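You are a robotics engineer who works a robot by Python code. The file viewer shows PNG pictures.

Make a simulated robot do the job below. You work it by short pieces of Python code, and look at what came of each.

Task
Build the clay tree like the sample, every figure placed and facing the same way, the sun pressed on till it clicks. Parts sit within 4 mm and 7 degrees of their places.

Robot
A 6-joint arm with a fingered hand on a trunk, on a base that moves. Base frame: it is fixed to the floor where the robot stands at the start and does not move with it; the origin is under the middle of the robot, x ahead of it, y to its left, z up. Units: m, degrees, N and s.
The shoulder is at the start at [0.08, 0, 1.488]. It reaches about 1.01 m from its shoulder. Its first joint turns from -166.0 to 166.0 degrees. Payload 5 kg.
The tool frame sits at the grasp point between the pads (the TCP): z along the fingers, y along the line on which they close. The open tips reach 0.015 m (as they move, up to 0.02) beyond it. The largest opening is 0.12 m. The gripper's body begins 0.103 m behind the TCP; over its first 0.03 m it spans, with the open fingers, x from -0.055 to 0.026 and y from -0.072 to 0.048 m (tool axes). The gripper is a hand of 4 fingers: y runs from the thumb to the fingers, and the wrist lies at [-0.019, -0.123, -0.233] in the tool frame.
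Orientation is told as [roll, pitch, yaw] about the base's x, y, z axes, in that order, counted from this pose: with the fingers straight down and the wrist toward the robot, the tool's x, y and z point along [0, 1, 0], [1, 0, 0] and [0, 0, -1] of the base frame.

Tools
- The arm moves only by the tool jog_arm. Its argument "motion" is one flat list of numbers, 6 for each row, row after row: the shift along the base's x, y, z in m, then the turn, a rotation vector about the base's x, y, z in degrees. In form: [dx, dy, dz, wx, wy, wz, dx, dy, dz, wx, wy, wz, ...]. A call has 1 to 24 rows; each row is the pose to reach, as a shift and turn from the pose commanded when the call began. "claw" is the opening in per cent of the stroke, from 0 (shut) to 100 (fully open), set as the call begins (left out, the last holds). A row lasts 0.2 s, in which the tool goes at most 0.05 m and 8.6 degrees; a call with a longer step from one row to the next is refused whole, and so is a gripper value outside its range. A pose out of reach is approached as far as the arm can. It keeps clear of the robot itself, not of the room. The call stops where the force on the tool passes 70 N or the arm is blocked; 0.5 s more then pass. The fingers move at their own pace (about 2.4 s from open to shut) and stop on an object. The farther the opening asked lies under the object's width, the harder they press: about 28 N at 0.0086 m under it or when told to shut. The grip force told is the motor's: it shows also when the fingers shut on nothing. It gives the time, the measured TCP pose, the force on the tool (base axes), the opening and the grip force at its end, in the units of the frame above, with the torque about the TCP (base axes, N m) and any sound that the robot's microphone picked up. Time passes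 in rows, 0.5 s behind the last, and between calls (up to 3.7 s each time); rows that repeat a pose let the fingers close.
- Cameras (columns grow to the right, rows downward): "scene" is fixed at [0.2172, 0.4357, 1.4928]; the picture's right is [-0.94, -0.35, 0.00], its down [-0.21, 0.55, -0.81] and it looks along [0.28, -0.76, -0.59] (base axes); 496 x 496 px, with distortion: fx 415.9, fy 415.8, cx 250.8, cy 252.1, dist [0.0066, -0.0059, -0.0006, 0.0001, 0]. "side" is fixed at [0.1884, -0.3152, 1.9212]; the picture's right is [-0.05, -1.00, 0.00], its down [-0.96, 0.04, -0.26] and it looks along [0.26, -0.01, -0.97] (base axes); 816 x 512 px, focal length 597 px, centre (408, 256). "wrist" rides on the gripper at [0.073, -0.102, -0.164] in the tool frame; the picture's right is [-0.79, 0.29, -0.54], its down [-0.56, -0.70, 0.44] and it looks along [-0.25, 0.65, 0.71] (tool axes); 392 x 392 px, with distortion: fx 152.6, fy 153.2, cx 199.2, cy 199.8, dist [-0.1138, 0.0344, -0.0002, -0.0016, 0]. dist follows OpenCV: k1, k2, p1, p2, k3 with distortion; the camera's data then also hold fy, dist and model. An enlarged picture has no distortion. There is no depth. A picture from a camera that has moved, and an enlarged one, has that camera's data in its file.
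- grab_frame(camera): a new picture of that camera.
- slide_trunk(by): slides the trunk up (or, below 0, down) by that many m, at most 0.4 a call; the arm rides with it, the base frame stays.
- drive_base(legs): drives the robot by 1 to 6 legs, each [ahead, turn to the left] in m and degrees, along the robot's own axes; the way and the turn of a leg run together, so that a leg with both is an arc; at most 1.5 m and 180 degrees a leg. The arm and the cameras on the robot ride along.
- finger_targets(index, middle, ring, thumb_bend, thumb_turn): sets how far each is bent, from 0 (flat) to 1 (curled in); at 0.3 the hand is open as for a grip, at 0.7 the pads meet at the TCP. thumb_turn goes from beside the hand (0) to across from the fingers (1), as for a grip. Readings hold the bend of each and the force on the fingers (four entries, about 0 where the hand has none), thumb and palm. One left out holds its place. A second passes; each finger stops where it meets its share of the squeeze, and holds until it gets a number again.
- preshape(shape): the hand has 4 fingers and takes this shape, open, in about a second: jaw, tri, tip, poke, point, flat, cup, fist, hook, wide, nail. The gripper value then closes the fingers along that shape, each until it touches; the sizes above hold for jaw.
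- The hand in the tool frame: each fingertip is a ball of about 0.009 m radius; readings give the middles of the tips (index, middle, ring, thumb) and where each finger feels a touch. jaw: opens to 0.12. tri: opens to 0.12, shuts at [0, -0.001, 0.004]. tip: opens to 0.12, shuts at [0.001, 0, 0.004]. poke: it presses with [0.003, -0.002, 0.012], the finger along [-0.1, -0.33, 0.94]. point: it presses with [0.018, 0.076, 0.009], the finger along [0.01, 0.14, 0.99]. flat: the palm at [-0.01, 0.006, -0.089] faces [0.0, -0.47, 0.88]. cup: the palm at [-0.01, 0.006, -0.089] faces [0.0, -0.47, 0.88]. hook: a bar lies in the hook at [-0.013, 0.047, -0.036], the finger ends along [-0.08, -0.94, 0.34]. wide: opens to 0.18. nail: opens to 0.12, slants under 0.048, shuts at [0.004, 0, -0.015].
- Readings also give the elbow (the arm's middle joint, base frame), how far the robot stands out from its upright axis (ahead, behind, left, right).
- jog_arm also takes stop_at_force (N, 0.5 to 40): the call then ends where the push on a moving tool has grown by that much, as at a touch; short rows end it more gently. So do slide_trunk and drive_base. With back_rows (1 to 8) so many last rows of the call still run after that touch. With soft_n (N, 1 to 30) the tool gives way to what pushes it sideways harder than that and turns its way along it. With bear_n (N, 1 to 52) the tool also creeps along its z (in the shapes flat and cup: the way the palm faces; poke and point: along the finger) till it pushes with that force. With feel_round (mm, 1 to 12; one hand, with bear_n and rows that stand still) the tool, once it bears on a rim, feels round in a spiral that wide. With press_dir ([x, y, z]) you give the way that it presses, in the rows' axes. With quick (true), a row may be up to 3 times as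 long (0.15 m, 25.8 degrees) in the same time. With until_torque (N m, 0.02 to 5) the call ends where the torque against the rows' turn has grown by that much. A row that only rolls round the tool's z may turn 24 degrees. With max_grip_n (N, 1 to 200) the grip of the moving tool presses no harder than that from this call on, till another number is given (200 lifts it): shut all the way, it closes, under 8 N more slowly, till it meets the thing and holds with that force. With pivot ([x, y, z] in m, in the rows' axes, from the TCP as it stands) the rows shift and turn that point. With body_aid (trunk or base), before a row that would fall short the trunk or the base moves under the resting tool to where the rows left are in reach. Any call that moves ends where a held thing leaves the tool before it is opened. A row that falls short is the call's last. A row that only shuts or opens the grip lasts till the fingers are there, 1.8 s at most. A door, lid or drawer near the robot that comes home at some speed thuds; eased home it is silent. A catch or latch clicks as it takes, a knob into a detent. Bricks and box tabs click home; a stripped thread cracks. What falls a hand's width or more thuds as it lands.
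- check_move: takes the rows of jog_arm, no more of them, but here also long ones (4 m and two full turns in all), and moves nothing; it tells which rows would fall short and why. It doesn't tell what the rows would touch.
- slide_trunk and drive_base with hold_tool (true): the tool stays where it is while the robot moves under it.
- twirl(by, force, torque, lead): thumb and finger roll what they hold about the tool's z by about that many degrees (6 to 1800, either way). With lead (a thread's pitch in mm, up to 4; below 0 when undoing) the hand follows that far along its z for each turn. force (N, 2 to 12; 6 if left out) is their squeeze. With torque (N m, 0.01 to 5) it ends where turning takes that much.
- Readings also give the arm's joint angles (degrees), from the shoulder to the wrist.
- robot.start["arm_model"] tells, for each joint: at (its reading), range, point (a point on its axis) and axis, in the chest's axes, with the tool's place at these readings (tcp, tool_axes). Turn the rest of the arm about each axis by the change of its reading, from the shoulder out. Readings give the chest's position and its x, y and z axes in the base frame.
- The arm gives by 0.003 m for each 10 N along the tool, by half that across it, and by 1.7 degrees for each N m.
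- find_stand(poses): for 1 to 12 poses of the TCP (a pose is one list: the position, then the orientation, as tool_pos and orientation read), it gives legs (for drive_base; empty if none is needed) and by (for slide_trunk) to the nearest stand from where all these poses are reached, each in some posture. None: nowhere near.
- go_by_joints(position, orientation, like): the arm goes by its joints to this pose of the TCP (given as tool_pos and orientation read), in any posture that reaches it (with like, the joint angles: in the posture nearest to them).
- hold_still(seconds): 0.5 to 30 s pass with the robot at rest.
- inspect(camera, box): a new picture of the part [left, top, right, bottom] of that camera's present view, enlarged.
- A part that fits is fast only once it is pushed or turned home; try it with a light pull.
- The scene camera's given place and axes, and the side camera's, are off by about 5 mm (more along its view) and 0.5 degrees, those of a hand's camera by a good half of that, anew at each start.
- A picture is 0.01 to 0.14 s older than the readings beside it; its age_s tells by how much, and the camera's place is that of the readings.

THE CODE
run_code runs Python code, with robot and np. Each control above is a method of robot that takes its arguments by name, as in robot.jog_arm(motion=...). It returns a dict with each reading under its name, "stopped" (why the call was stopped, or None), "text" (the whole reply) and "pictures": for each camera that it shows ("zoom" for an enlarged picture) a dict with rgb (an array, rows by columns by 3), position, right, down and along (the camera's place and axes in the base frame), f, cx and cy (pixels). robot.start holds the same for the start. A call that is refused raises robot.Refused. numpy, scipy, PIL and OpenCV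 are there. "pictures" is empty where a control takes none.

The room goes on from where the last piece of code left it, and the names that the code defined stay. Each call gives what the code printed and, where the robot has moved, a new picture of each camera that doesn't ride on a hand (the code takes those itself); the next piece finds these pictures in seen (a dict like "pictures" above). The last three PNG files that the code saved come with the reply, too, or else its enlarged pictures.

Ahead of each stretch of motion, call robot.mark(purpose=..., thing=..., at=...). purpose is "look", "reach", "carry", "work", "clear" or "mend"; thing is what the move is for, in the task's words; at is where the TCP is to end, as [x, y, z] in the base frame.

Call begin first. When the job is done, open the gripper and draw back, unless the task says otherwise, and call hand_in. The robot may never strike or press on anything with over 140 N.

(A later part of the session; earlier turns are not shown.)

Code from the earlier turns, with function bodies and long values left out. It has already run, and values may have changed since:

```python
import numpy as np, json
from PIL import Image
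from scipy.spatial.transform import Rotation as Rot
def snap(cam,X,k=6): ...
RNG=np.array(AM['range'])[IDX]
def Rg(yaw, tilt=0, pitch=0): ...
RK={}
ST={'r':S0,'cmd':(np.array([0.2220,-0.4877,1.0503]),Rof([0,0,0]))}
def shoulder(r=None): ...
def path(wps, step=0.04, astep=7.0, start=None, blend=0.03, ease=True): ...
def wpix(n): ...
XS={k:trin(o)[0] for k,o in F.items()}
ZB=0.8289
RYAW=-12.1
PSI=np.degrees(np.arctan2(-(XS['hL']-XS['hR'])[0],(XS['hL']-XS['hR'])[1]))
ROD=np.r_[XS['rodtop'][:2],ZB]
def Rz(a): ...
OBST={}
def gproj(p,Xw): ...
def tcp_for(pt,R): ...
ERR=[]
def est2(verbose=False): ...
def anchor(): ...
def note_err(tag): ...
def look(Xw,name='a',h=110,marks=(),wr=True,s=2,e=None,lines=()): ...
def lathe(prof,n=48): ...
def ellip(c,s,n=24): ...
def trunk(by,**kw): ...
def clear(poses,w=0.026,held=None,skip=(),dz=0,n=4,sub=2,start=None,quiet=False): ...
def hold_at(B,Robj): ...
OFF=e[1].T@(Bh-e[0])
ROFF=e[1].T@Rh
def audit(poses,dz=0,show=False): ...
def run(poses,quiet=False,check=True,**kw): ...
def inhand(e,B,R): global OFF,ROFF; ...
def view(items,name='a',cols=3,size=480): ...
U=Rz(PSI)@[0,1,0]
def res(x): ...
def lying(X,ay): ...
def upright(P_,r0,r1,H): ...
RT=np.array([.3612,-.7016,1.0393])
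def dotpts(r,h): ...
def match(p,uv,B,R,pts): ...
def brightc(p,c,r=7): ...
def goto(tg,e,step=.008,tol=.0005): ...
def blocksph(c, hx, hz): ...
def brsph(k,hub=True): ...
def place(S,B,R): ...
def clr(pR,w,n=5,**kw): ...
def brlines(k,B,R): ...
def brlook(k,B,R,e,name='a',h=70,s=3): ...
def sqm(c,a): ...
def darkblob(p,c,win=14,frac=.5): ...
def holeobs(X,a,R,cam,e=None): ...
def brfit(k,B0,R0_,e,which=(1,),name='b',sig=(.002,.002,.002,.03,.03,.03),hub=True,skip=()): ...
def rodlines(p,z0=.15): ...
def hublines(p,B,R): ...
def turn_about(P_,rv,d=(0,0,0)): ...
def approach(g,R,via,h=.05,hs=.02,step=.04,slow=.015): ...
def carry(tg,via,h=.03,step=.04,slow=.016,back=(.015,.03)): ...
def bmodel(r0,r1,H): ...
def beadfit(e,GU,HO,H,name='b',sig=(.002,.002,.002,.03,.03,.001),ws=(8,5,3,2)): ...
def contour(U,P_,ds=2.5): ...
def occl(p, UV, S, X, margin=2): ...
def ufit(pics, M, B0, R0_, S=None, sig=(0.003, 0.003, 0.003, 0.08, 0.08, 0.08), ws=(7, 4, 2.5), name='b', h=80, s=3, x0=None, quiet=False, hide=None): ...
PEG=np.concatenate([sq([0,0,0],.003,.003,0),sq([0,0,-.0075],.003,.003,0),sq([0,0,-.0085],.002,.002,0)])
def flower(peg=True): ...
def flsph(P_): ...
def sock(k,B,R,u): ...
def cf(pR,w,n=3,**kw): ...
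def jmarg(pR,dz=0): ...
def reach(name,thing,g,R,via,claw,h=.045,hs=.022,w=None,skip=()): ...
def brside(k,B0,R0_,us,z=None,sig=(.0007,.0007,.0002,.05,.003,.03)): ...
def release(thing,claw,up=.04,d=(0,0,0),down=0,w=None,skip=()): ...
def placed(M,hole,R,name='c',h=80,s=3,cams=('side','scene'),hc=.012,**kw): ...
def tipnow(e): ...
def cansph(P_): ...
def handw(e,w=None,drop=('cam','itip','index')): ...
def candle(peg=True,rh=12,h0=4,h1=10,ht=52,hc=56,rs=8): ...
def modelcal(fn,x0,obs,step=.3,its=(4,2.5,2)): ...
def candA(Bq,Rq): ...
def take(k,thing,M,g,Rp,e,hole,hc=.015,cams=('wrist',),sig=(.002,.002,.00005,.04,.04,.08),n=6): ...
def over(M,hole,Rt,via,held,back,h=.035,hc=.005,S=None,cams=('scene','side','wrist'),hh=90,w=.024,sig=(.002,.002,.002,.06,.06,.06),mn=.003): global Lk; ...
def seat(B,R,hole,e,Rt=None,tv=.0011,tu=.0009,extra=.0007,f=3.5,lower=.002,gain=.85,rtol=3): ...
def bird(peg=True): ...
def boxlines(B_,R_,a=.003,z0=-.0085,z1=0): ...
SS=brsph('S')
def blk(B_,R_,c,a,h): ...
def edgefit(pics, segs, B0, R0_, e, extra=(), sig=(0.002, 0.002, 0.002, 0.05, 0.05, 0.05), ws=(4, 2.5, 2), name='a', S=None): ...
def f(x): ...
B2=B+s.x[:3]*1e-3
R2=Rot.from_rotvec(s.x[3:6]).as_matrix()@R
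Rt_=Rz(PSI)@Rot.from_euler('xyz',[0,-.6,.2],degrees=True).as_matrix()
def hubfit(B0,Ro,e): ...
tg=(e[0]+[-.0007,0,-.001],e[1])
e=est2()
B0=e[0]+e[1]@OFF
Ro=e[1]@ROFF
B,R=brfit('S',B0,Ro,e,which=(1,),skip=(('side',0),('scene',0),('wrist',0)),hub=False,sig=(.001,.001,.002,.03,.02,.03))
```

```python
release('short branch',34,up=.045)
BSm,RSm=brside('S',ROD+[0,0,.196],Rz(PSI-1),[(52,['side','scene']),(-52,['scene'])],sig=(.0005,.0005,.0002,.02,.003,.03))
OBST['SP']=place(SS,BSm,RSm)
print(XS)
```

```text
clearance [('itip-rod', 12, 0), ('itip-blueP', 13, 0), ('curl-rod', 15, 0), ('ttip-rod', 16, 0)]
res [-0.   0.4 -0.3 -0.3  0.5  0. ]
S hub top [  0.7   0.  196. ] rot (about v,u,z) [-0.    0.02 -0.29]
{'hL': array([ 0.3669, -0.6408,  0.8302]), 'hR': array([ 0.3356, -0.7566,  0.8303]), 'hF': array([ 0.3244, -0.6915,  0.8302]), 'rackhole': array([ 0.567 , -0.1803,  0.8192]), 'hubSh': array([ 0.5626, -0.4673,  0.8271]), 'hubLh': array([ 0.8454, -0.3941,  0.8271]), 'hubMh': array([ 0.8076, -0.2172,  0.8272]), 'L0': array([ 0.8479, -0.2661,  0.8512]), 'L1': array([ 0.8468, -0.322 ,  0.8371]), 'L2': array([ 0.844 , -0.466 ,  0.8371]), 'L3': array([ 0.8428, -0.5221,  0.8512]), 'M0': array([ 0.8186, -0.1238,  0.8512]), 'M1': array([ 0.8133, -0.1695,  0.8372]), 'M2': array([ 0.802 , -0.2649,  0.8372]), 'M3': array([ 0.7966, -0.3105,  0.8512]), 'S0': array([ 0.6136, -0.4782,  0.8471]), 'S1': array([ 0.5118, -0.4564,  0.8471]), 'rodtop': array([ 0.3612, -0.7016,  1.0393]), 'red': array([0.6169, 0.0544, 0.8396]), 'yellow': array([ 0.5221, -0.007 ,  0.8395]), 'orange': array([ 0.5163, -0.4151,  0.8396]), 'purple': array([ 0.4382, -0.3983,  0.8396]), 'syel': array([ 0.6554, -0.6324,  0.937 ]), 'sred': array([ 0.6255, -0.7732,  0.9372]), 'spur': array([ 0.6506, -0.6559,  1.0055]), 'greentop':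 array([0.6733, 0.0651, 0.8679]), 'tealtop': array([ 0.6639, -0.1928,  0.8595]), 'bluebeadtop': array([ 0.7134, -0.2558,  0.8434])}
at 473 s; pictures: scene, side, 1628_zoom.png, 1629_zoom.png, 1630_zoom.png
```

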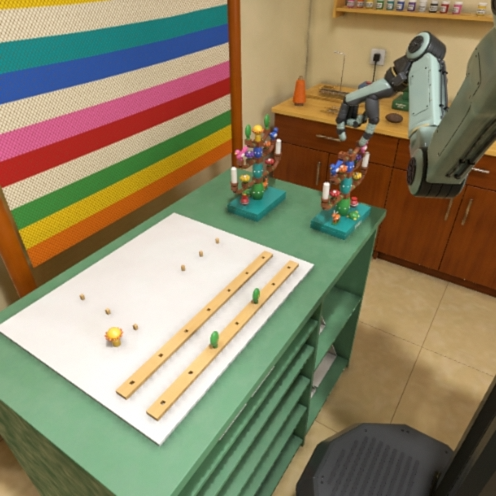

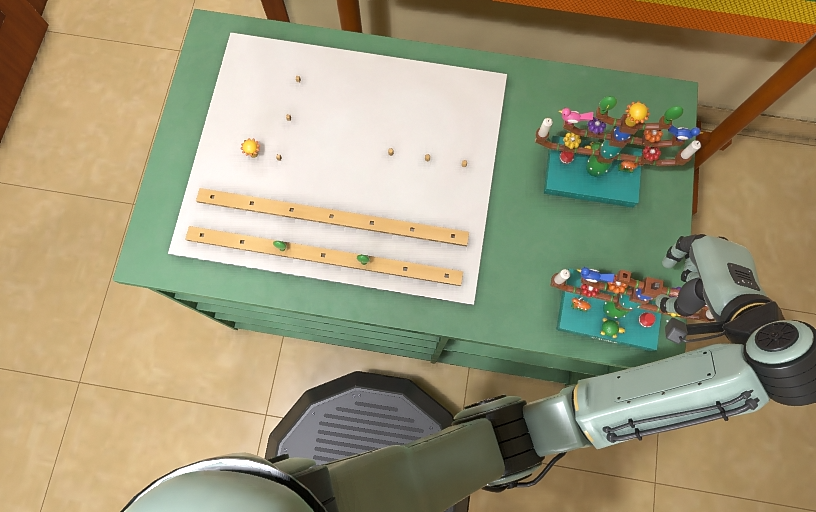

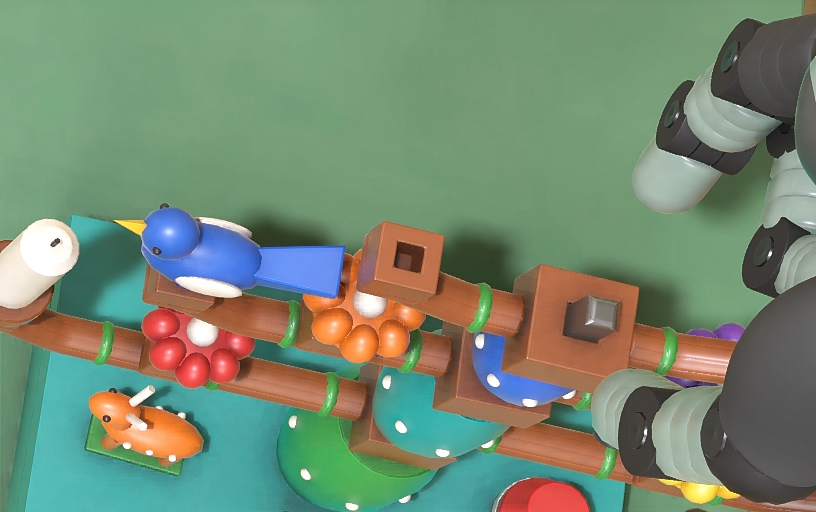

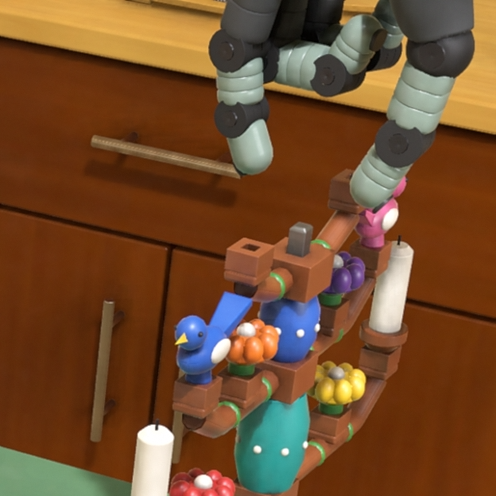

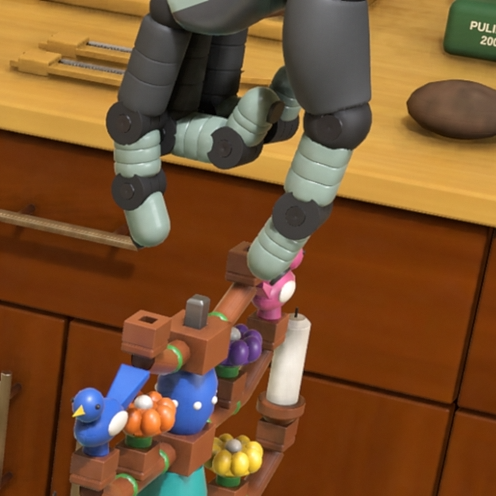

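```python
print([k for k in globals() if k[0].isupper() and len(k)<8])
SR=OBST['sample'][:,:3]; print(SR.min(0),SR.max(0))
sc=np.array([(XS['syel'][0]+XS['sred'][0])/2,(XS['syel'][1]+XS['sred'][1])/2,ZB]); su=(XS['syel']-XS['sred']); su[2]=0; su/=np.linalg.norm(su); print(sc,su,np.degrees(np.arctan2(-su[0],su[1])))
pts={'leafA':RK['leafA']+[0,0,.022],'leafB':RK['leafB']+[0,0,.022],'s+':sc+.052*su+[0,0,.238],'s-':sc-.052*su+[0,0,.238]}
LP_={}
its=[]
for cam in('side','scene'):
    for k,X in pts.items():
        p=snap(cam,X); LP_[cam,k]=p; its.append((p,gproj(p,X),70 if cam=='side' else 80))
view(its,'a',4,size=480)
```

```text
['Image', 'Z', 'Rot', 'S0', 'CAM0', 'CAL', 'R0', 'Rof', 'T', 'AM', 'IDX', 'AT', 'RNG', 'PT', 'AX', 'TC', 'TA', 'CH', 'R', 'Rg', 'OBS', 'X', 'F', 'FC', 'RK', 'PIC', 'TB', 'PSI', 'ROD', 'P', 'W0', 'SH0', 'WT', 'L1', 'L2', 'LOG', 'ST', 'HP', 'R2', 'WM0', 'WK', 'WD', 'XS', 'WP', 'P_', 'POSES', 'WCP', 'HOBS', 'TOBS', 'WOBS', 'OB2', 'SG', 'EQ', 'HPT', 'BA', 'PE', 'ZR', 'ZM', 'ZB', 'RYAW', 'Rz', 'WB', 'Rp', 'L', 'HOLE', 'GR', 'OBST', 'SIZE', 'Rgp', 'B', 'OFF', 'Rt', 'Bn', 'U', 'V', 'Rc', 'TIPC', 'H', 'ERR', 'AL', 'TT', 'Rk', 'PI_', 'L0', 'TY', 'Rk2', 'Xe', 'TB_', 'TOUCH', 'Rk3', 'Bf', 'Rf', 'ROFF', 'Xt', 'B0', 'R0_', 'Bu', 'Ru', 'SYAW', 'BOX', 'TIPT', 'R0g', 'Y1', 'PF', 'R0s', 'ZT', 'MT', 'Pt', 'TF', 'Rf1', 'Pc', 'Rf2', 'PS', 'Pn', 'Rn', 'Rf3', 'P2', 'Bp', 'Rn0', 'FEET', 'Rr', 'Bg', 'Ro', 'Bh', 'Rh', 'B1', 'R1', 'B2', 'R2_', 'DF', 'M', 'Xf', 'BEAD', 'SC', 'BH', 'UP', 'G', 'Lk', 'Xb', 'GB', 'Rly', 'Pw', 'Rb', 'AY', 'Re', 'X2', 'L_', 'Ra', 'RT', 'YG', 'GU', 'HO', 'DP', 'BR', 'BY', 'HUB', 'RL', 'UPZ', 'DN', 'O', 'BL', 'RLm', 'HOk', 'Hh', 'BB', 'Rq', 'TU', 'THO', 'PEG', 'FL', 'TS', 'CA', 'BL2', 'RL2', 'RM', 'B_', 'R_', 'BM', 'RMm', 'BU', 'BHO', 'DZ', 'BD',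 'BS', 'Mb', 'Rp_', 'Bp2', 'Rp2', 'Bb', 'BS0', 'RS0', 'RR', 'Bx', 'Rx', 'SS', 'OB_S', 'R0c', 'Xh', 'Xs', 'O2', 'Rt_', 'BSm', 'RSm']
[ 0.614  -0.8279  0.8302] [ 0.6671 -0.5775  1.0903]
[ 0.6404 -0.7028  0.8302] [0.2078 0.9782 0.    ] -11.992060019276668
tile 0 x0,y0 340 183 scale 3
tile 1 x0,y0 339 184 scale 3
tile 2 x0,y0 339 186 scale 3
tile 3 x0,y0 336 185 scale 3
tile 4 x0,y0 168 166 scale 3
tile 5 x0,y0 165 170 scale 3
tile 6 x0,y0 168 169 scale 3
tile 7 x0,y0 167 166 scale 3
at 473 s; pictures: a.png
```

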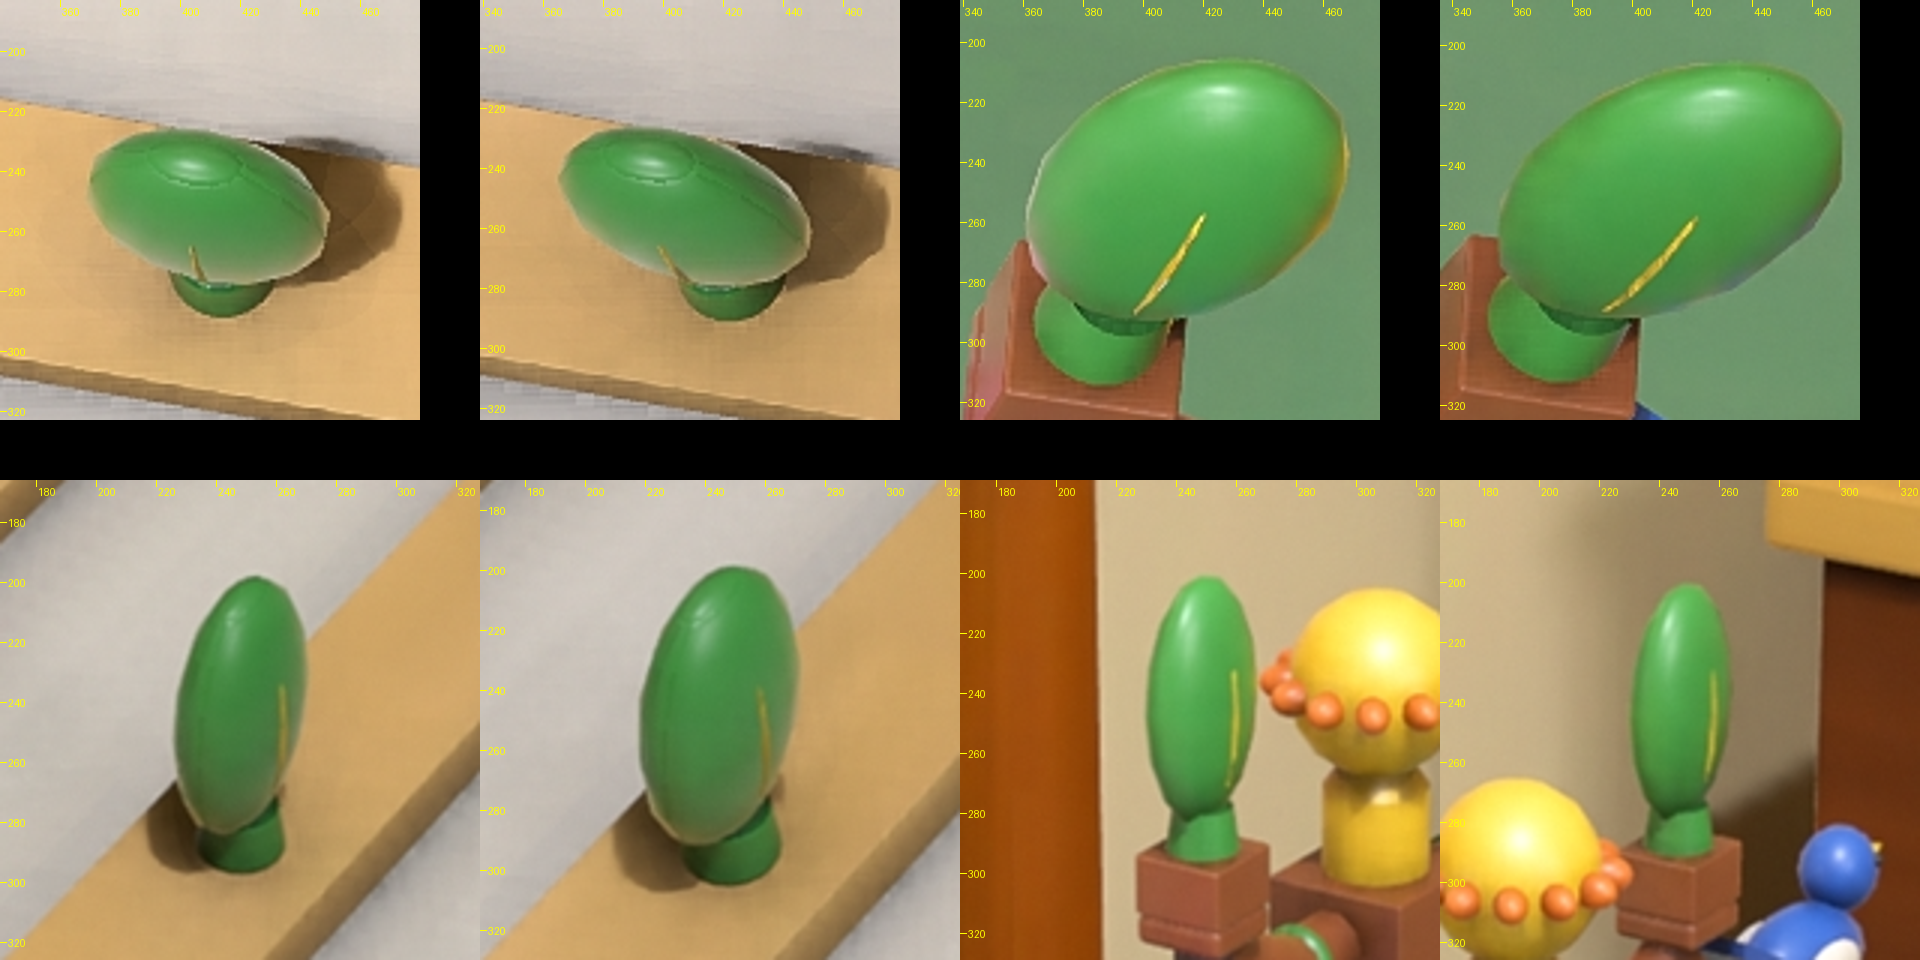

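```python
import os,glob
fs=sorted(glob.glob('*')); print(len(fs)); print([f for f in fs if not f.endswith('zoom.png')][:400])
for t in ERR[-40:]: print(t[0],t[1][0].round(3),np.round(t[3]))
print(RNG)
```

```text
32
['a.png', 'b.png', 'b45.png', 'b50.png', 'b55.png', 'c.png', 'c0.png', 'c1.png', 'c_base.png', 'c_branch.png', 'c_far.png', 'c_near.png', 'now.json', 'pics', 'printed.txt', 'r1.png', 'r2.png', 'r3.png', 'r4.png', 'r5.png', 's_base.png', 's_branch.png', 's_left.png', 's_right.png', 'scene.png', 'side.png', 'sm1.png', 'sm2.png', 'sm3.png', 'sm4.png', 't.png', 'w0.png']
L over rod [ 0.362 -0.704  1.068] [  67.   30.    0.   79.   43. -102.  -41.]
above teal [ 0.664 -0.195  0.876] [ -5.   6.   0.  81.  13. -45.  18.]
at grasp [ 0.664 -0.195  0.841] [ -4.   7.   0.  73.  15. -39.  15.]
teal over rod [ 0.361 -0.704  1.081] [  68.   28.    0.   83.   43. -100.  -32.]
above red [0.618 0.054 0.861] [-50.  28.   0.  53. -38. -80.  76.]
at grasp [0.618 0.054 0.839] [-50.  30.   0.  45. -39. -76.  80.]
red over socket [ 0.38  -0.633  0.953] [ 47.   1.   0. 106.   4. -66. -24.]
above yellow [ 0.523 -0.008  0.861] [-50.   3.   0.  90. -36. -83.  75.]
at grasp [ 0.523 -0.008  0.839] [-50.   3.   0.  87. -36. -80.  76.]
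yellow over socket [ 0.342 -0.772  0.952] [ 64.  21.   0.  81.  23. -72. -38.]
above candleA [ 0.551 -0.259  0.894] [-10.  -5.   0. 101. -20. -64.  35.]
at grasp [ 0.551 -0.259  0.864] [-11.  -5.   0.  96. -21. -60.  37.]
candle over socket [ 0.327 -0.825  0.988] [ 67.  28.   0.  71.  27. -70. -46.]
above candleB [ 0.456 -0.321  0.894] [-12.  -9.   0. 106. -37. -86.  53.]
at grasp [ 0.456 -0.321  0.864] [-12.  -8.   0. 101. -37. -82.  56.]
candle over socket [ 0.399 -0.58   0.99 ] [ 31.   0.   0. 113. -21. -81.  10.]
above M [ 0.808 -0.219  0.886] [ -3.  34.   0.  48.  21. -46.  -6.]
at hub [ 0.808 -0.219  0.827] [ -3.  33.   0.  48.  20. -46.  -5.]
M over rod [ 0.362 -0.703  1.063] [  66.   29.    0.   81.   40. -101.  -44.]
above blue bead [ 0.714 -0.258  0.86 ] [  0.  16.   0.  64.  14. -41.   8.]
at grasp [ 0.714 -0.258  0.832] [  0.  18.   0.  56.  17. -35.   4.]
blue over rod [ 0.362 -0.704  1.071] [ 67.  25.   0.  87.  40. -96. -35.]
above orange [ 0.518 -0.414  0.861] [  0.  -0.   0.  88. -38. -62.  26.]
at grasp [ 0.518 -0.414  0.839] [  0.   0.   0.  83. -39. -59.  28.]
over socket [ 0.375 -0.656  1.019] [ 42.   2.   0. 111. -10. -69. -22.]
above purple [ 0.44  -0.399  0.861] [ 37.  -4.   0.  94.  35. -75. -61.]
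at grasp [ 0.44  -0.399  0.839] [ 37.  -4.   0.  90.  36. -72. -63.]
over socket [ 0.35  -0.748  1.02 ] [ 66.  37.   0.  62.  37. -98. -74.]
above pink [ 0.601 -0.024  0.866] [-39.   7.   0.  84. -26. -64.  44.]
at grasp [ 0.601 -0.024  0.838] [-38.   8.   0.  78. -27. -60.  46.]
over socket [ 0.336 -0.794  1.032] [ 64.  33.   0.  74.  26. -89. -58.]
above blue bird [0.538 0.07  0.866] [ -30.   34.    0.   45.   34. -103. -156.]
at grasp [0.538 0.07  0.838] [ -30.   36.    0.   35.   34.  -97. -159.]
over socket [ 0.39  -0.611  1.032] [ 46.   3.   0. 119.  11. -82. -46.]
above S [ 0.562 -0.468  0.848] [  5.  12.   0.  79. -36. -82.  91.]
at grasp [ 0.562 -0.468  0.826] [  5.  12.   0.  75. -37. -79.  93.]
over rod [ 0.359 -0.701  1.063] [  64.   26.    0.   94.   36. -103.  -43.]
trim [ 0.359 -0.702  1.061] [  65.   25.    0.   95.   38. -101.  -44.]
trim [ 0.36  -0.703  1.06 ] [  65.   26.    0.   94.   37. -101.  -42.]
trim [ 0.36  -0.702  1.06 ] [  65.   25.    0.   94.   37. -101.  -42.]
[[-164.  164.]
 [ -66.  124.]
 [   2.  147.]
 [-164.  164.]
 [-115.  115.]
 [-172.  172.]]
at 473 s; pictures: none, as the robot has not moved
```

```python
import json
print(open('pics/999_wrist.json').read()[:700])
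out=[]
for f in glob.glob('pics/*_wrist.json'):
    j=json.load(open(f)); pos=np.array(j['position']); ax=np.array([j['right'],j['down'],j['along']])
    for k in('leafA','leafB'):
        X=RK[k]+[0,0,.018]; d=ax@(X-pos); n=d[:2]/d[2]; dirv=Rz(-RYAW)@(pos-X); dist=np.linalg.norm(dirv); dirv/=dist
        if d[2]>0 and dirv[0]>.15 and abs(n).max()<1.6: out.append((int(f.split('/')[1].split('_')[0]),k,round(dist,2),dirv.round(2),wpix(n).round()))
for o in sorted(out,key=lambda o:o[0]): print(o)
```

```text
{"position": [0.4824, 0.1096, 1.0018], "right": [-0.2133, -0.8139, 0.5405], "down": [-0.8939, -0.0607, -0.4442], "along": [0.3944, -0.5778, -0.7146], "f": 152.6, "cx": 199.2, "cy": 199.8, "fy": 153.2, "dist": [-0.1138, 0.0344, -0.0002, -0.0016, 0], "model": "radial", "age_s": 0.04}
(275, 'leafA', np.float64(0.26), array([0.23, 0.67, 0.71]), array([200., 199.]))
(275, 'leafB', np.float64(0.19), array([0.3 , 0.06, 0.95]), array([174., 309.]))
(283, 'leafA', np.float64(0.25), array([0.23, 0.7 , 0.67]), array([205., 192.]))
(283, 'leafB', np.float64(0.18), array([0.33, 0.07, 0.94]), array([179., 307.]))
(287, 'leafA', np.float64(0.25), array([0.23, 0.7 , 0.67]), array([205., 192.]))
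(287, 'leafB', np.float64(0.18), array([0.33, 0.07, 0.94]), array([179., 307.]))
(292, 'leafA', np.float64(0.25), array([0.23, 0.7 , 0.67]), array([205., 192.]))
(292, 'leafB', np.float64(0.18), array([0.33, 0.07, 0.94]), array([179., 307.]))
(298, 'leafA', np.float64(0.25), array([0.23, 0.7 , 0.67]), array([205., 192.]))
(298, 'leafB', np.float64(0.18), array([0.33, 0.07, 0.94]), array([179., 307.]))
(304, 'leafA', np.float64(0.25), array([0.27, 0.69, 0.67]), array([208., 190.]))
(304, 'leafB', np.float64(0.18), array([0.38, 0.06, 0.92]), array([182., 303.]))
(308, 'leafA', np.float64(0.25), array([0.27, 0.69, 0.67]), array([208., 190.]))
(308, 'leafB', np.float64(0.18), array([0.38, 0.06, 0.92]), array([182., 303.]))
(313, 'leafA', np.float64(0.26), array([0.26, 0.66, 0.7 ]), array([204., 194.]))
(313, 'leafB', np.float64(0.19), array([0.35, 0.05, 0.94]), array([177., 304.]))
(317, 'leafA', np.float64(0.26), array([0.26, 0.66, 0.7 ]), array([204., 194.]))
(317, 'leafB', np.float64(0.19), array([0.35, 0.05, 0.94]), array([177., 304.]))
(324, 'leafA', np.float64(0.31), array([0.22, 0.55, 0.81]), array([187., 212.]))
(324, 'leafB', np.float64(0.26), array([0.26, 0.04, 0.96]), array([159., 302.]))
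(329, 'leafA', np.float64(0.28), array([0.43, 0.1 , 0.9 ]), array([190., 310.]))
(334, 'leafA', np.float64(0.28), array([0.43, 0.1 , 0.9 ]), array([190., 310.]))
(343, 'leafA', np.float64(0.28), array([0.43, 0.09, 0.9 ]), array([190., 310.]))
(347, 'leafA', np.float64(0.24), array([0.68, 0.35, 0.65]), array([205., 246.]))
(347, 'leafB', np.float64(0.24), array([ 0.68, -0.33,  0.65]), array([175., 405.]))
(351, 'leafA', np.float64(0.22), array([0.72, 0.38, 0.58]), array([218., 243.]))
(361, 'leafA', np.float64(0.22), array([0.72, 0.38, 0.58]), array([220., 243.]))
(361, 'leafB', np.float64(0.22), array([ 0.73, -0.35,  0.58]), array([195., 425.]))
(522, 'leafA', np.float64(0.25), array([0.67, 0.2 , 0.72]), array([122., 125.]))
(522, 'leafB', np.float64(0.27), array([ 0.62, -0.4 ,  0.67]), array([199., 196.]))
(524, 'leafA', np.float64(0.25), array([0.67, 0.2 , 0.72]), array([122., 125.]))
(524, 'leafB', np.float64(0.27), array([ 0.62, -0.4 ,  0.67]), array([199., 196.]))
(533, 'leafA', np.float64(0.24), array([0.71, 0.21, 0.67]), array([129., 114.]))
(533, 'leafB', np.float64(0.26), array([ 0.66, -0.43,  0.62]), array([209., 191.]))
(536, 'leafA', np.float64(0.24), array([0.72, 0.21, 0.66]), array([129., 113.]))
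(536, 'leafB', np.float64(0.26), array([ 0.66, -0.43,  0.61]), array([209., 190.]))
(596, 'leafA', np.float64(0.45), array([0.27, 0.86, 0.44]), array([338., 393.]))
(596, 'leafB', np.float64(0.33), array([0.37, 0.7 , 0.61]), array([276., 424.]))
(604, 'leafA', np.float64(0.44), array([0.27, 0.89, 0.37]), array([381., 420.]))
(607, 'leafA', np.float64(0.44), array([0.27, 0.89, 0.38]), array([377., 414.]))
(615, 'leafA', np.float64(0.47), array([0.2 , 0.91, 0.36]), array([365., 371.]))
(615, 'leafB', np.float64(0.33), array([0.28, 0.81, 0.51]), array([312., 390.]))
(617, 'leafA', np.float64(0.47), array([0.2 , 0.91, 0.36]), array([365., 371.]))
(617, 'leafB', np.float64(0.33), array([0.28, 0.81, 0.51]), array([312., 390.]))
(621, 'leafA', np.float64(0.47), array([0.2 , 0.91, 0.35]), array([368., 373.]))
(621, 'leafB', np.float64(0.33), array([0.29, 0.81, 0.5 ]), array([314., 393.]))
(630, 'leafA', np.float64(0.48), array([0.19, 0.88, 0.42]), array([334., 359.]))
(630, 'leafB', np.float64(0.35), array([0.27, 0.76, 0.59]), array([282., 375.]))
(636, 'leafA', np.float64(0.48), array([0.19, 0.88, 0.42]), array([334., 359.]))
(636, 'leafB', np.float64(0.35), array([0.27, 0.76, 0.59]), array([282., 375.]))
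(1433, 'leafB', np.float64(0.19), array([0.55, 0.17, 0.82]), array([ 88., 138.]))
(1445, 'leafB', np.float64(0.17), array([0.61, 0.2 , 0.77]), array([ 96., 124.]))
(1448, 'leafB', np.float64(0.17), array([0.61, 0.2 , 0.77]), array([ 97., 124.]))
at 473 s; pictures: none, as the robot has not moved
```

```python
its=[]
for n,c in((1448,(97,124)),(1445,(96,124)),(536,(209,190)),(536,(129,113)),(361,(220,243)),(351,(218,243))):
    a=np.array(Image.open(glob.glob('pics/*%d_wrist.png'%n)[0] if n>999 else 'pics/%d_wrist.png'%n).convert('RGB')); its.append(({'rgb':a},c,24))
view(its,'a',3,size=480)
# enlarged wrist pictures that held a leaf
for f in glob.glob('pics/*_zoom.json'):
    j=json.load(open(f)); pos=np.array(j['position']); ax=np.array([j['right'],j['down'],j['along']])
    if pos[2]>1.4: continue
    for k in('leafA','leafB'):
        X=RK[k]+[0,0,.018]; d=ax@(X-pos); n=d[:2]/d[2]*j['f']+[j['cx'],j['cy']]; dirv=Rz(-RYAW)@(pos-X); dist=np.linalg.norm(dirv); dirv/=dist
        if d[2]>0 and dirv[0]>.15 and n.min()>0 and n.max()<392: print(f,k,dirv.round(2),n.round())
```

```text
tile 0 x0,y0 73 100 scale 10
tile 1 x0,y0 72 100 scale 10
tile 2 x0,y0 185 166 scale 10
tile 3 x0,y0 105 89 scale 10
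tile 4 x0,y0 196 219 scale 10
tile 5 x0,y0 194 219 scale 10
pics/355_zoom.json leafA [0.72 0.38 0.58] [345. 245.]
pics/333_zoom.json leafA [0.43 0.1  0.9 ] [325. 247.]
pics/338_zoom.json leafA [0.43 0.1  0.9 ] [325. 247.]
pics/290_zoom.json leafA [0.23 0.7  0.67] [210.  85.]
pics/365_zoom.json leafA [0.72 0.38 0.58] [345. 237.]
at 473 s; pictures: a.png
```

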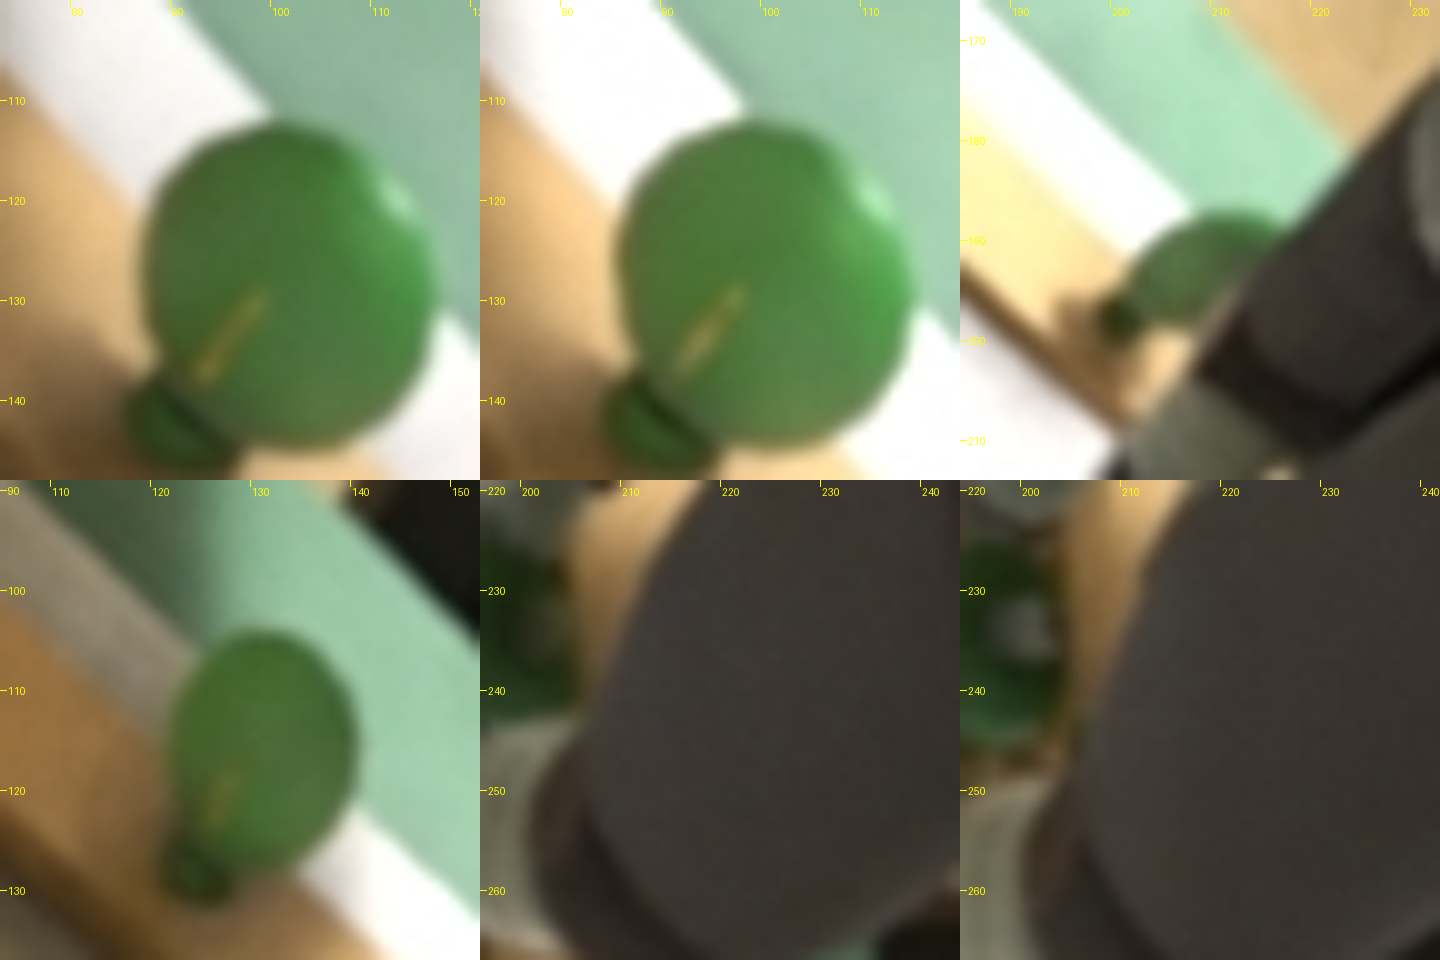

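```python
def leaf(x,peg=False):
    M=[(ellip([0,0,x[0]],[x[1],x[2],x[3]],24),False),(lathe([(x[4],0),(x[5],x[6])],24),False)]
    return M+([(PEG,False,['scene'],1.5)] if peg else [])
obs=[(c,LP_[c,k],RK[k],Rz(RYAW)) for c in('side','scene') for k in('leafA','leafB')]
LF=modelcal(leaf,np.array([26,6.5,13,19,6,5,8.]),obs)
for k in('leafA','leafB'):
    B,R=ufit({c:LP_[c,k] for c in('side','scene')},leaf(LF),RK[k],Rz(RYAW),name='a' if k=='leafA' else 'b',sig=(.001,.001,.0003,.03,.03,.08),h=70)
sh0=shoulder()[0]; print(sh0)
for nm,pt,yw in(('A',RK['leafA'],RYAW),('B',RK['leafB'],RYAW),('+52',ROD+.052*U+[0,0,.216+.016],PSI),('-52',ROD-.052*U+[0,0,.216+.016],PSI)):
    for dz in(0,.04,.08):
        print(nm,dz,{(t,p):jmarg((tcp_for(pt+[0,0,.026],Rg(yw,t,p)),Rg(yw,t,p)),dz) for t in(-25,-15,0,15) for p in(0,-8)})
```

```text
params [23.85  6.03 12.64 20.18  5.96  4.96  8.  ] median res 0.3
shift mm [-0.07 -0.02 -0.07] rot [0.4 0.2 0.1] res [(87, -0.0, 0.4), (94, 0.1, 0.2)]
shift mm [-0.05  0.1   0.05] rot [0.1 0.2 0.9] res [(90, -0.0, 0.4), (105, 0.0, 0.3)]
[ 0.0945 -0.2064  1.4639]
A 0 {(-25, 0): 2, (-25, -8): 7, (-15, 0): 0, (-15, -8): 5, (0, 0): -2, (0, -8): 4, (15, 0): -1, (15, -8): 4}
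A 0.04 {(-25, 0): 3, (-25, -8): 7, (-15, 0): 0, (-15, -8): 5, (0, 0): -2, (0, -8): 3, (15, 0): -1, (15, -8): 3}
A 0.08 {(-25, 0): 3, (-25, -8): 8, (-15, 0): 1, (-15, -8): 5, (0, 0): -1, (0, -8): 4, (15, 0): 0, (15, -8): 4}
B 0 {(-25, 0): 16, (-25, -8): 20, (-15, 0): 12, (-15, -8): 16, (0, 0): 7, (0, -8): 11, (15, 0): 2, (15, -8): 7}
B 0.04 {(-25, 0): 17, (-25, -8): 20, (-15, 0): 12, (-15, -8): 16, (0, 0): 7, (0, -8): 11, (15, 0): 2, (15, -8): 6}
B 0.08 {(-25, 0): 17, (-25, -8): 21, (-15, 0): 13, (-15, -8): 17, (0, 0): 7, (0, -8): 11, (15, 0): 3, (15, -8): 7}
+52 0 {(-25, 0): 18, (-25, -8): 12, (-15, 0): 11, (-15, -8): 5, (0, 0): 5, (0, -8): -1, (15, 0): 2, (15, -8): -4}
+52 0.04 {(-25, 0): 24, (-25, -8): 18, (-15, 0): 18, (-15, -8): 12, (0, 0): 10, (0, -8): 5, (15, 0): 6, (15, -8): 1}
+52 0.08 {(-25, 0): 22, (-25, -8): 25, (-15, 0): 24, (-15, -8): 18, (0, 0): 16, (0, -8): 10, (15, 0): 10, (15, -8): 6}
-52 0 {(-25, 0): 22, (-25, -8): 17, (-15, 0): 16, (-15, -8): 11, (0, 0): 10, (0, -8): 5, (15, 0): 6, (15, -8): 2}
-52 0.04 {(-25, 0): 27, (-25, -8): 23, (-15, 0): 21, (-15, -8): 16, (0, 0): 14, (0, -8): 10, (15, 0): 10, (15, -8): 6}
-52 0.08 {(-25, 0): 32, (-25, -8): 29, (-15, 0): 26, (-15, -8): 22, (0, 0): 19, (0, -8): 15, (15, 0): 14, (15, -8): 11}
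at 473 s; pictures: a.png, b.png
```

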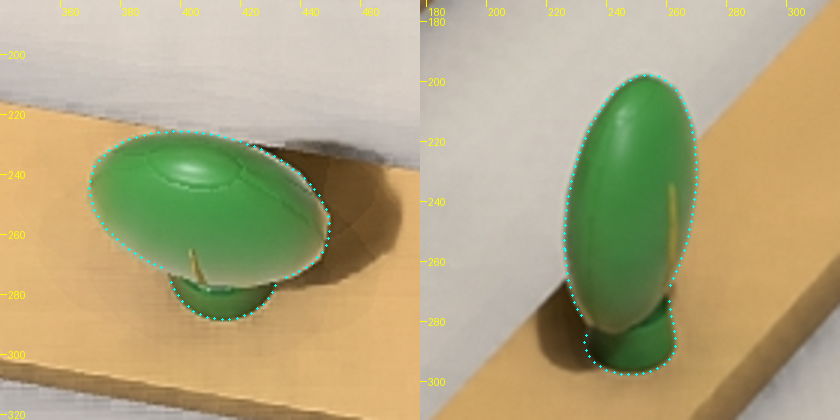

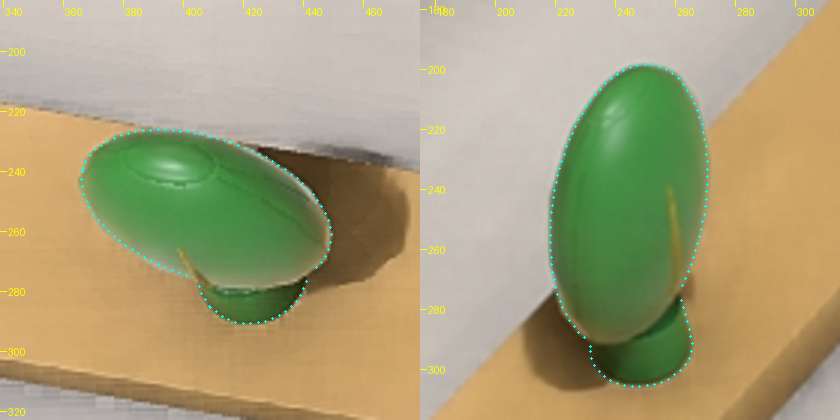

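```python
ML=leaf(LF,True); ML0=leaf(LF)
LS=np.array([[0,y,z,6.2] for y,z in((0,6),(0,14),(5,17),(-5,17),(6.5,24),(-6.5,24),(0,24),(5,31),(-5,31),(0,38))])*1e-3
for k in('leafA','leafB'): OBST[k]=place(LS,RK[k],Rz(RYAW))
Rp=Rg(RYAW+.5,-3); g=tcp_for(RK['leafB']+[0,0,.024],Rp)
c0,Rc=ST['cmd']
via=[(np.array([.47,-.57,1.13]),Rg(-14,0)),(np.array([.55,-.30,1.0]),Rp)]
st=(c0+[0,0,.075],Rc)
ps=path(via+[(g+[0,0,.085],Rp),(g+[0,0,.055],Rp)],step=.04,blend=.025,start=st); ps+=path([(g+[0,0,.032],Rp)],start=ps[-1],step=.015,ease=False,blend=0)
m=clear(ps,.028,dz=.075,start=st); ok=audit(ps+[(g,Rp)],dz=.075); print(cf((g,Rp),.028,5,dz=.075),'|',cf((g,Rp),.011,5,dz=.075))
```

```text
clearance [('itip-leafB', 13, 21), ('ttip-leafB', 14, 21), ('index-leafB', 33, 21), ('thumb-leafB', 36, 21)]
rows 23 margin 7.0 at 16 qmin [ -37.   -9.   96.  -27. -106.  -37.] qmax [ 63.  27. 122.  37. -61.  43.] maxstep 7.0
ttip-leafB 7 itip-leafB 8 curl-leafB 14 itip-rack2 16 index-leafB 16 | ttip-leafB -1 itip-leafB -1 index-leafB 10 thumb-leafB 10 curl-leafB 14
at 473 s; pictures: none, as the robot has not moved
```

```python
robot.mark(purpose='reach',thing='leaf',at=list(map(float,g)))
trunk(.075); anchor()
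ps=path(via+[(g+[0,0,.085],Rp),(g+[0,0,.055],Rp)],step=.04,blend=.025); ps+=path([(g+[0,0,.032],Rp)],start=ps[-1],step=.015,ease=False,blend=0)
assert clear(ps,.028)>.004 and audit(ps+[(g,Rp)])
run(ps,claw=24); e=note_err('above leafB')
Lk=look(RK['leafB']+[0,0,.03],'a',130,e=e,s=2,marks=[RK['leafB']+[0,0,.024],RK['leafB']+[0,0,.044]])
BSm,RSm=brside('S',ROD+[0,0,.196],Rz(PSI-1),[(52,['side']),(-52,['side'])],sig=(.0005,.0005,.0002,.005,.003,.03))
```

```text
t 474.7 stop None p [ 0.3601 -0.7032  1.1442] o [8.6, -1.1, -17.3] p-cmd mm [ 0.6 -1.4 -2.1] F [-0.3, -0.4, -0.1] w 0.0414 g 0.1 q [64.7, 28.4, 0.0, 97.6, 37.7, -106.1, -38.4] chest [0.0148, -0.1906, 1.5405]
clearance [('itip-leafB', 13, 21), ('ttip-leafB', 14, 21), ('index-leafB', 33, 21), ('thumb-leafB', 36, 21)]
rows 23 margin 7.1 at 16 qmin [ -37.   -9.   96.  -27. -106.  -37.] qmax [ 63.  27. 121.  37. -61.  43.] maxstep 7.0
t 479.5 stop None p [ 0.507  -0.0858  0.8793] o [-3.0, 0.2, -11.7] p-cmd mm [ 0.6 -0.1 -0.3] F [-0.3, 0.9, -1.1] w 0.0296 g 0.1 q [-36.6, -8.0, 0.0, 101.6, -25.5, -66.2, 40.7] chest [0.0146, -0.1903, 1.5405]
    ["joints allow a turn about the tool's z of: [90.0, -170.0]"]
screw shift mm [0.59 0.43 0.31]
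above leafB est-cmd mm [1.  0.7 1.1] deg [ 0.06  0.15 -0.07]
res [ 0.1 -0.1  0.1 -0.1]
S hub top [ -0.1   0.2 196. ] rot (about v,u,z) [-0.01 -0.01 -1.31]
at 479 s; pictures: scene, side, a.png
```

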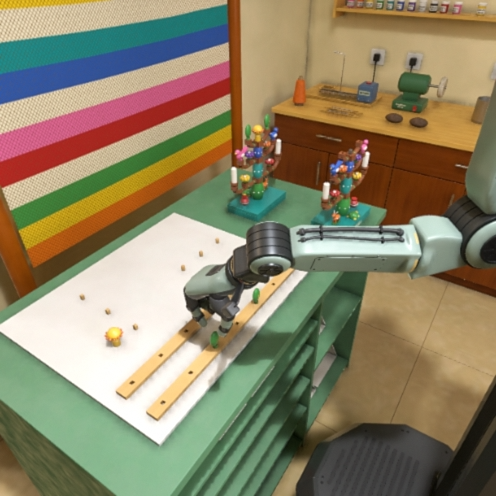

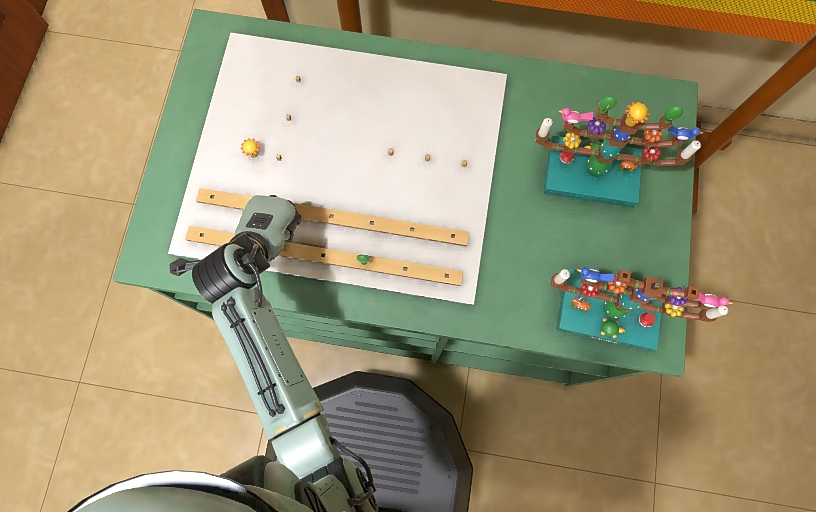

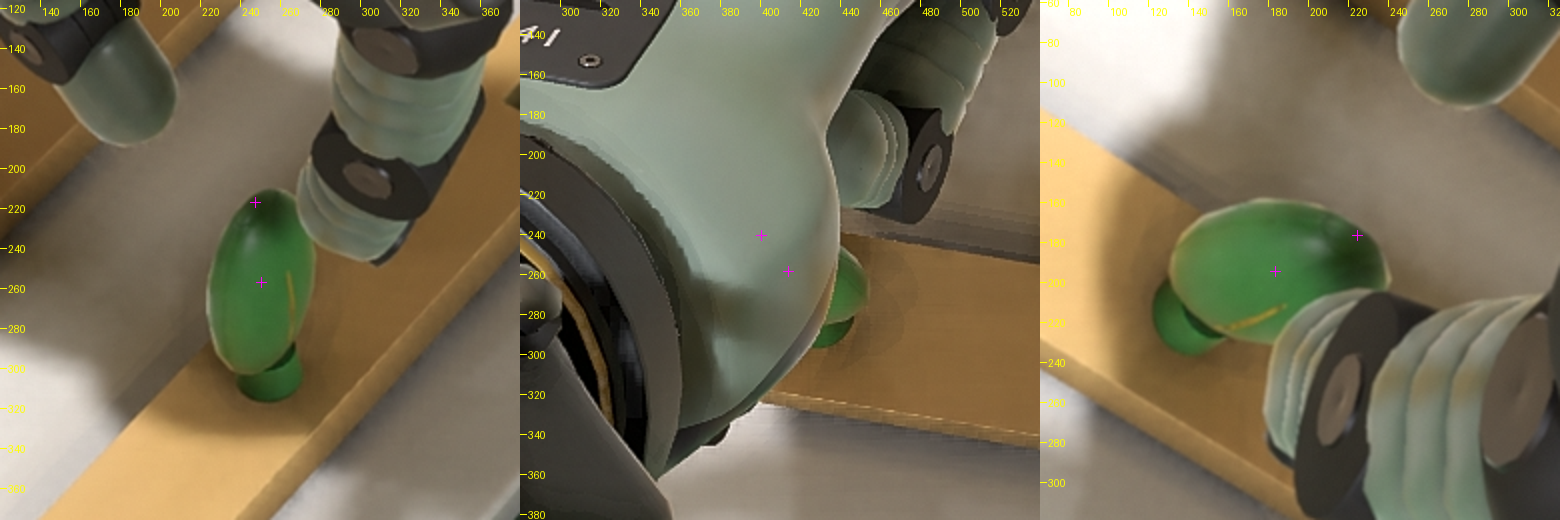

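```python
OBST['SP']=place(SS,BSm,RSm)
hole=sock('S',BSm,RSm,-52); print(hole)
e=take('leafB','leaf',ML0,g,Rp,e,hole,hc=.022,cams=('scene','wrist'))
e=est2(); B0=e[0]+e[1]@OFF; Ro=e[1]@ROFF
Lk=look(B0+[0,0,.015],'a',110,e=e,s=2)
B,R=ufit({c:Lk[c] for c in('scene','wrist')},ML,B0,Ro,S=handw(e),sig=(.002,.002,.002,.08,.08,.1),name='b',h=85)
print(Rot.from_matrix(R).as_euler('xyz',degrees=True)); inhand(e,B,R); print(OFF*1e3)
```

```text
[ 0.3463 -0.7512  1.0462]
screw shift mm [0.14 0.02 0.05]
at grasp est-cmd mm [ 0.8 -0.4 -0.1] deg [ 0.08  0.17 -0.1 ]
t 482.8 stop None p [ 0.5077 -0.0862  0.848 ] o [-2.8, 0.2, -11.7] p-cmd mm [ 2.1 -0.8  0.3] F [0.5, -0.1, -0.1] w 0.0067 g 13.9 q [-36.7, -7.8, 0.0, 95.7, -26.8, -61.2, 43.7] chest [0.0148, -0.1903, 1.5405]
    ['mean force: [0.22, -0.02, -0.22]', 'touch: [[0.0003, 0.0036, 0.0052], -, -, [-0.0008, -0.0076, 0.0032]]', "joints allow a turn about the tool's z of: [130.0, -200.0]"]
[0.0019, 0.0104, 0.0044] [0.0, -0.0161, 0.0027] [13.1, 0.0, 0.0, 0.0, 12.6, 0.0]
shift mm [-0.24 -0.39 -0.01] rot [ 2.7 -3.1  0.9] res [(64, -0.2, 0.3), (77, 0.7, 0.8)]
grip 14.2 0.0073 [12.9, 0.0, 0.0, 0.0, 13.0, 0.1]
shift mm [ 0.63 -1.63 -1.98] rot [-1.6  1.3  3.6] res [(70, -0.0, 0.3), (65, 0.2, 0.3)]
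[ 1.4203 -1.4395 -7.6003]
[-0.9518  0.7604 30.2343]
at 484 s; pictures: scene, side, c.png, a.png, b.png
```

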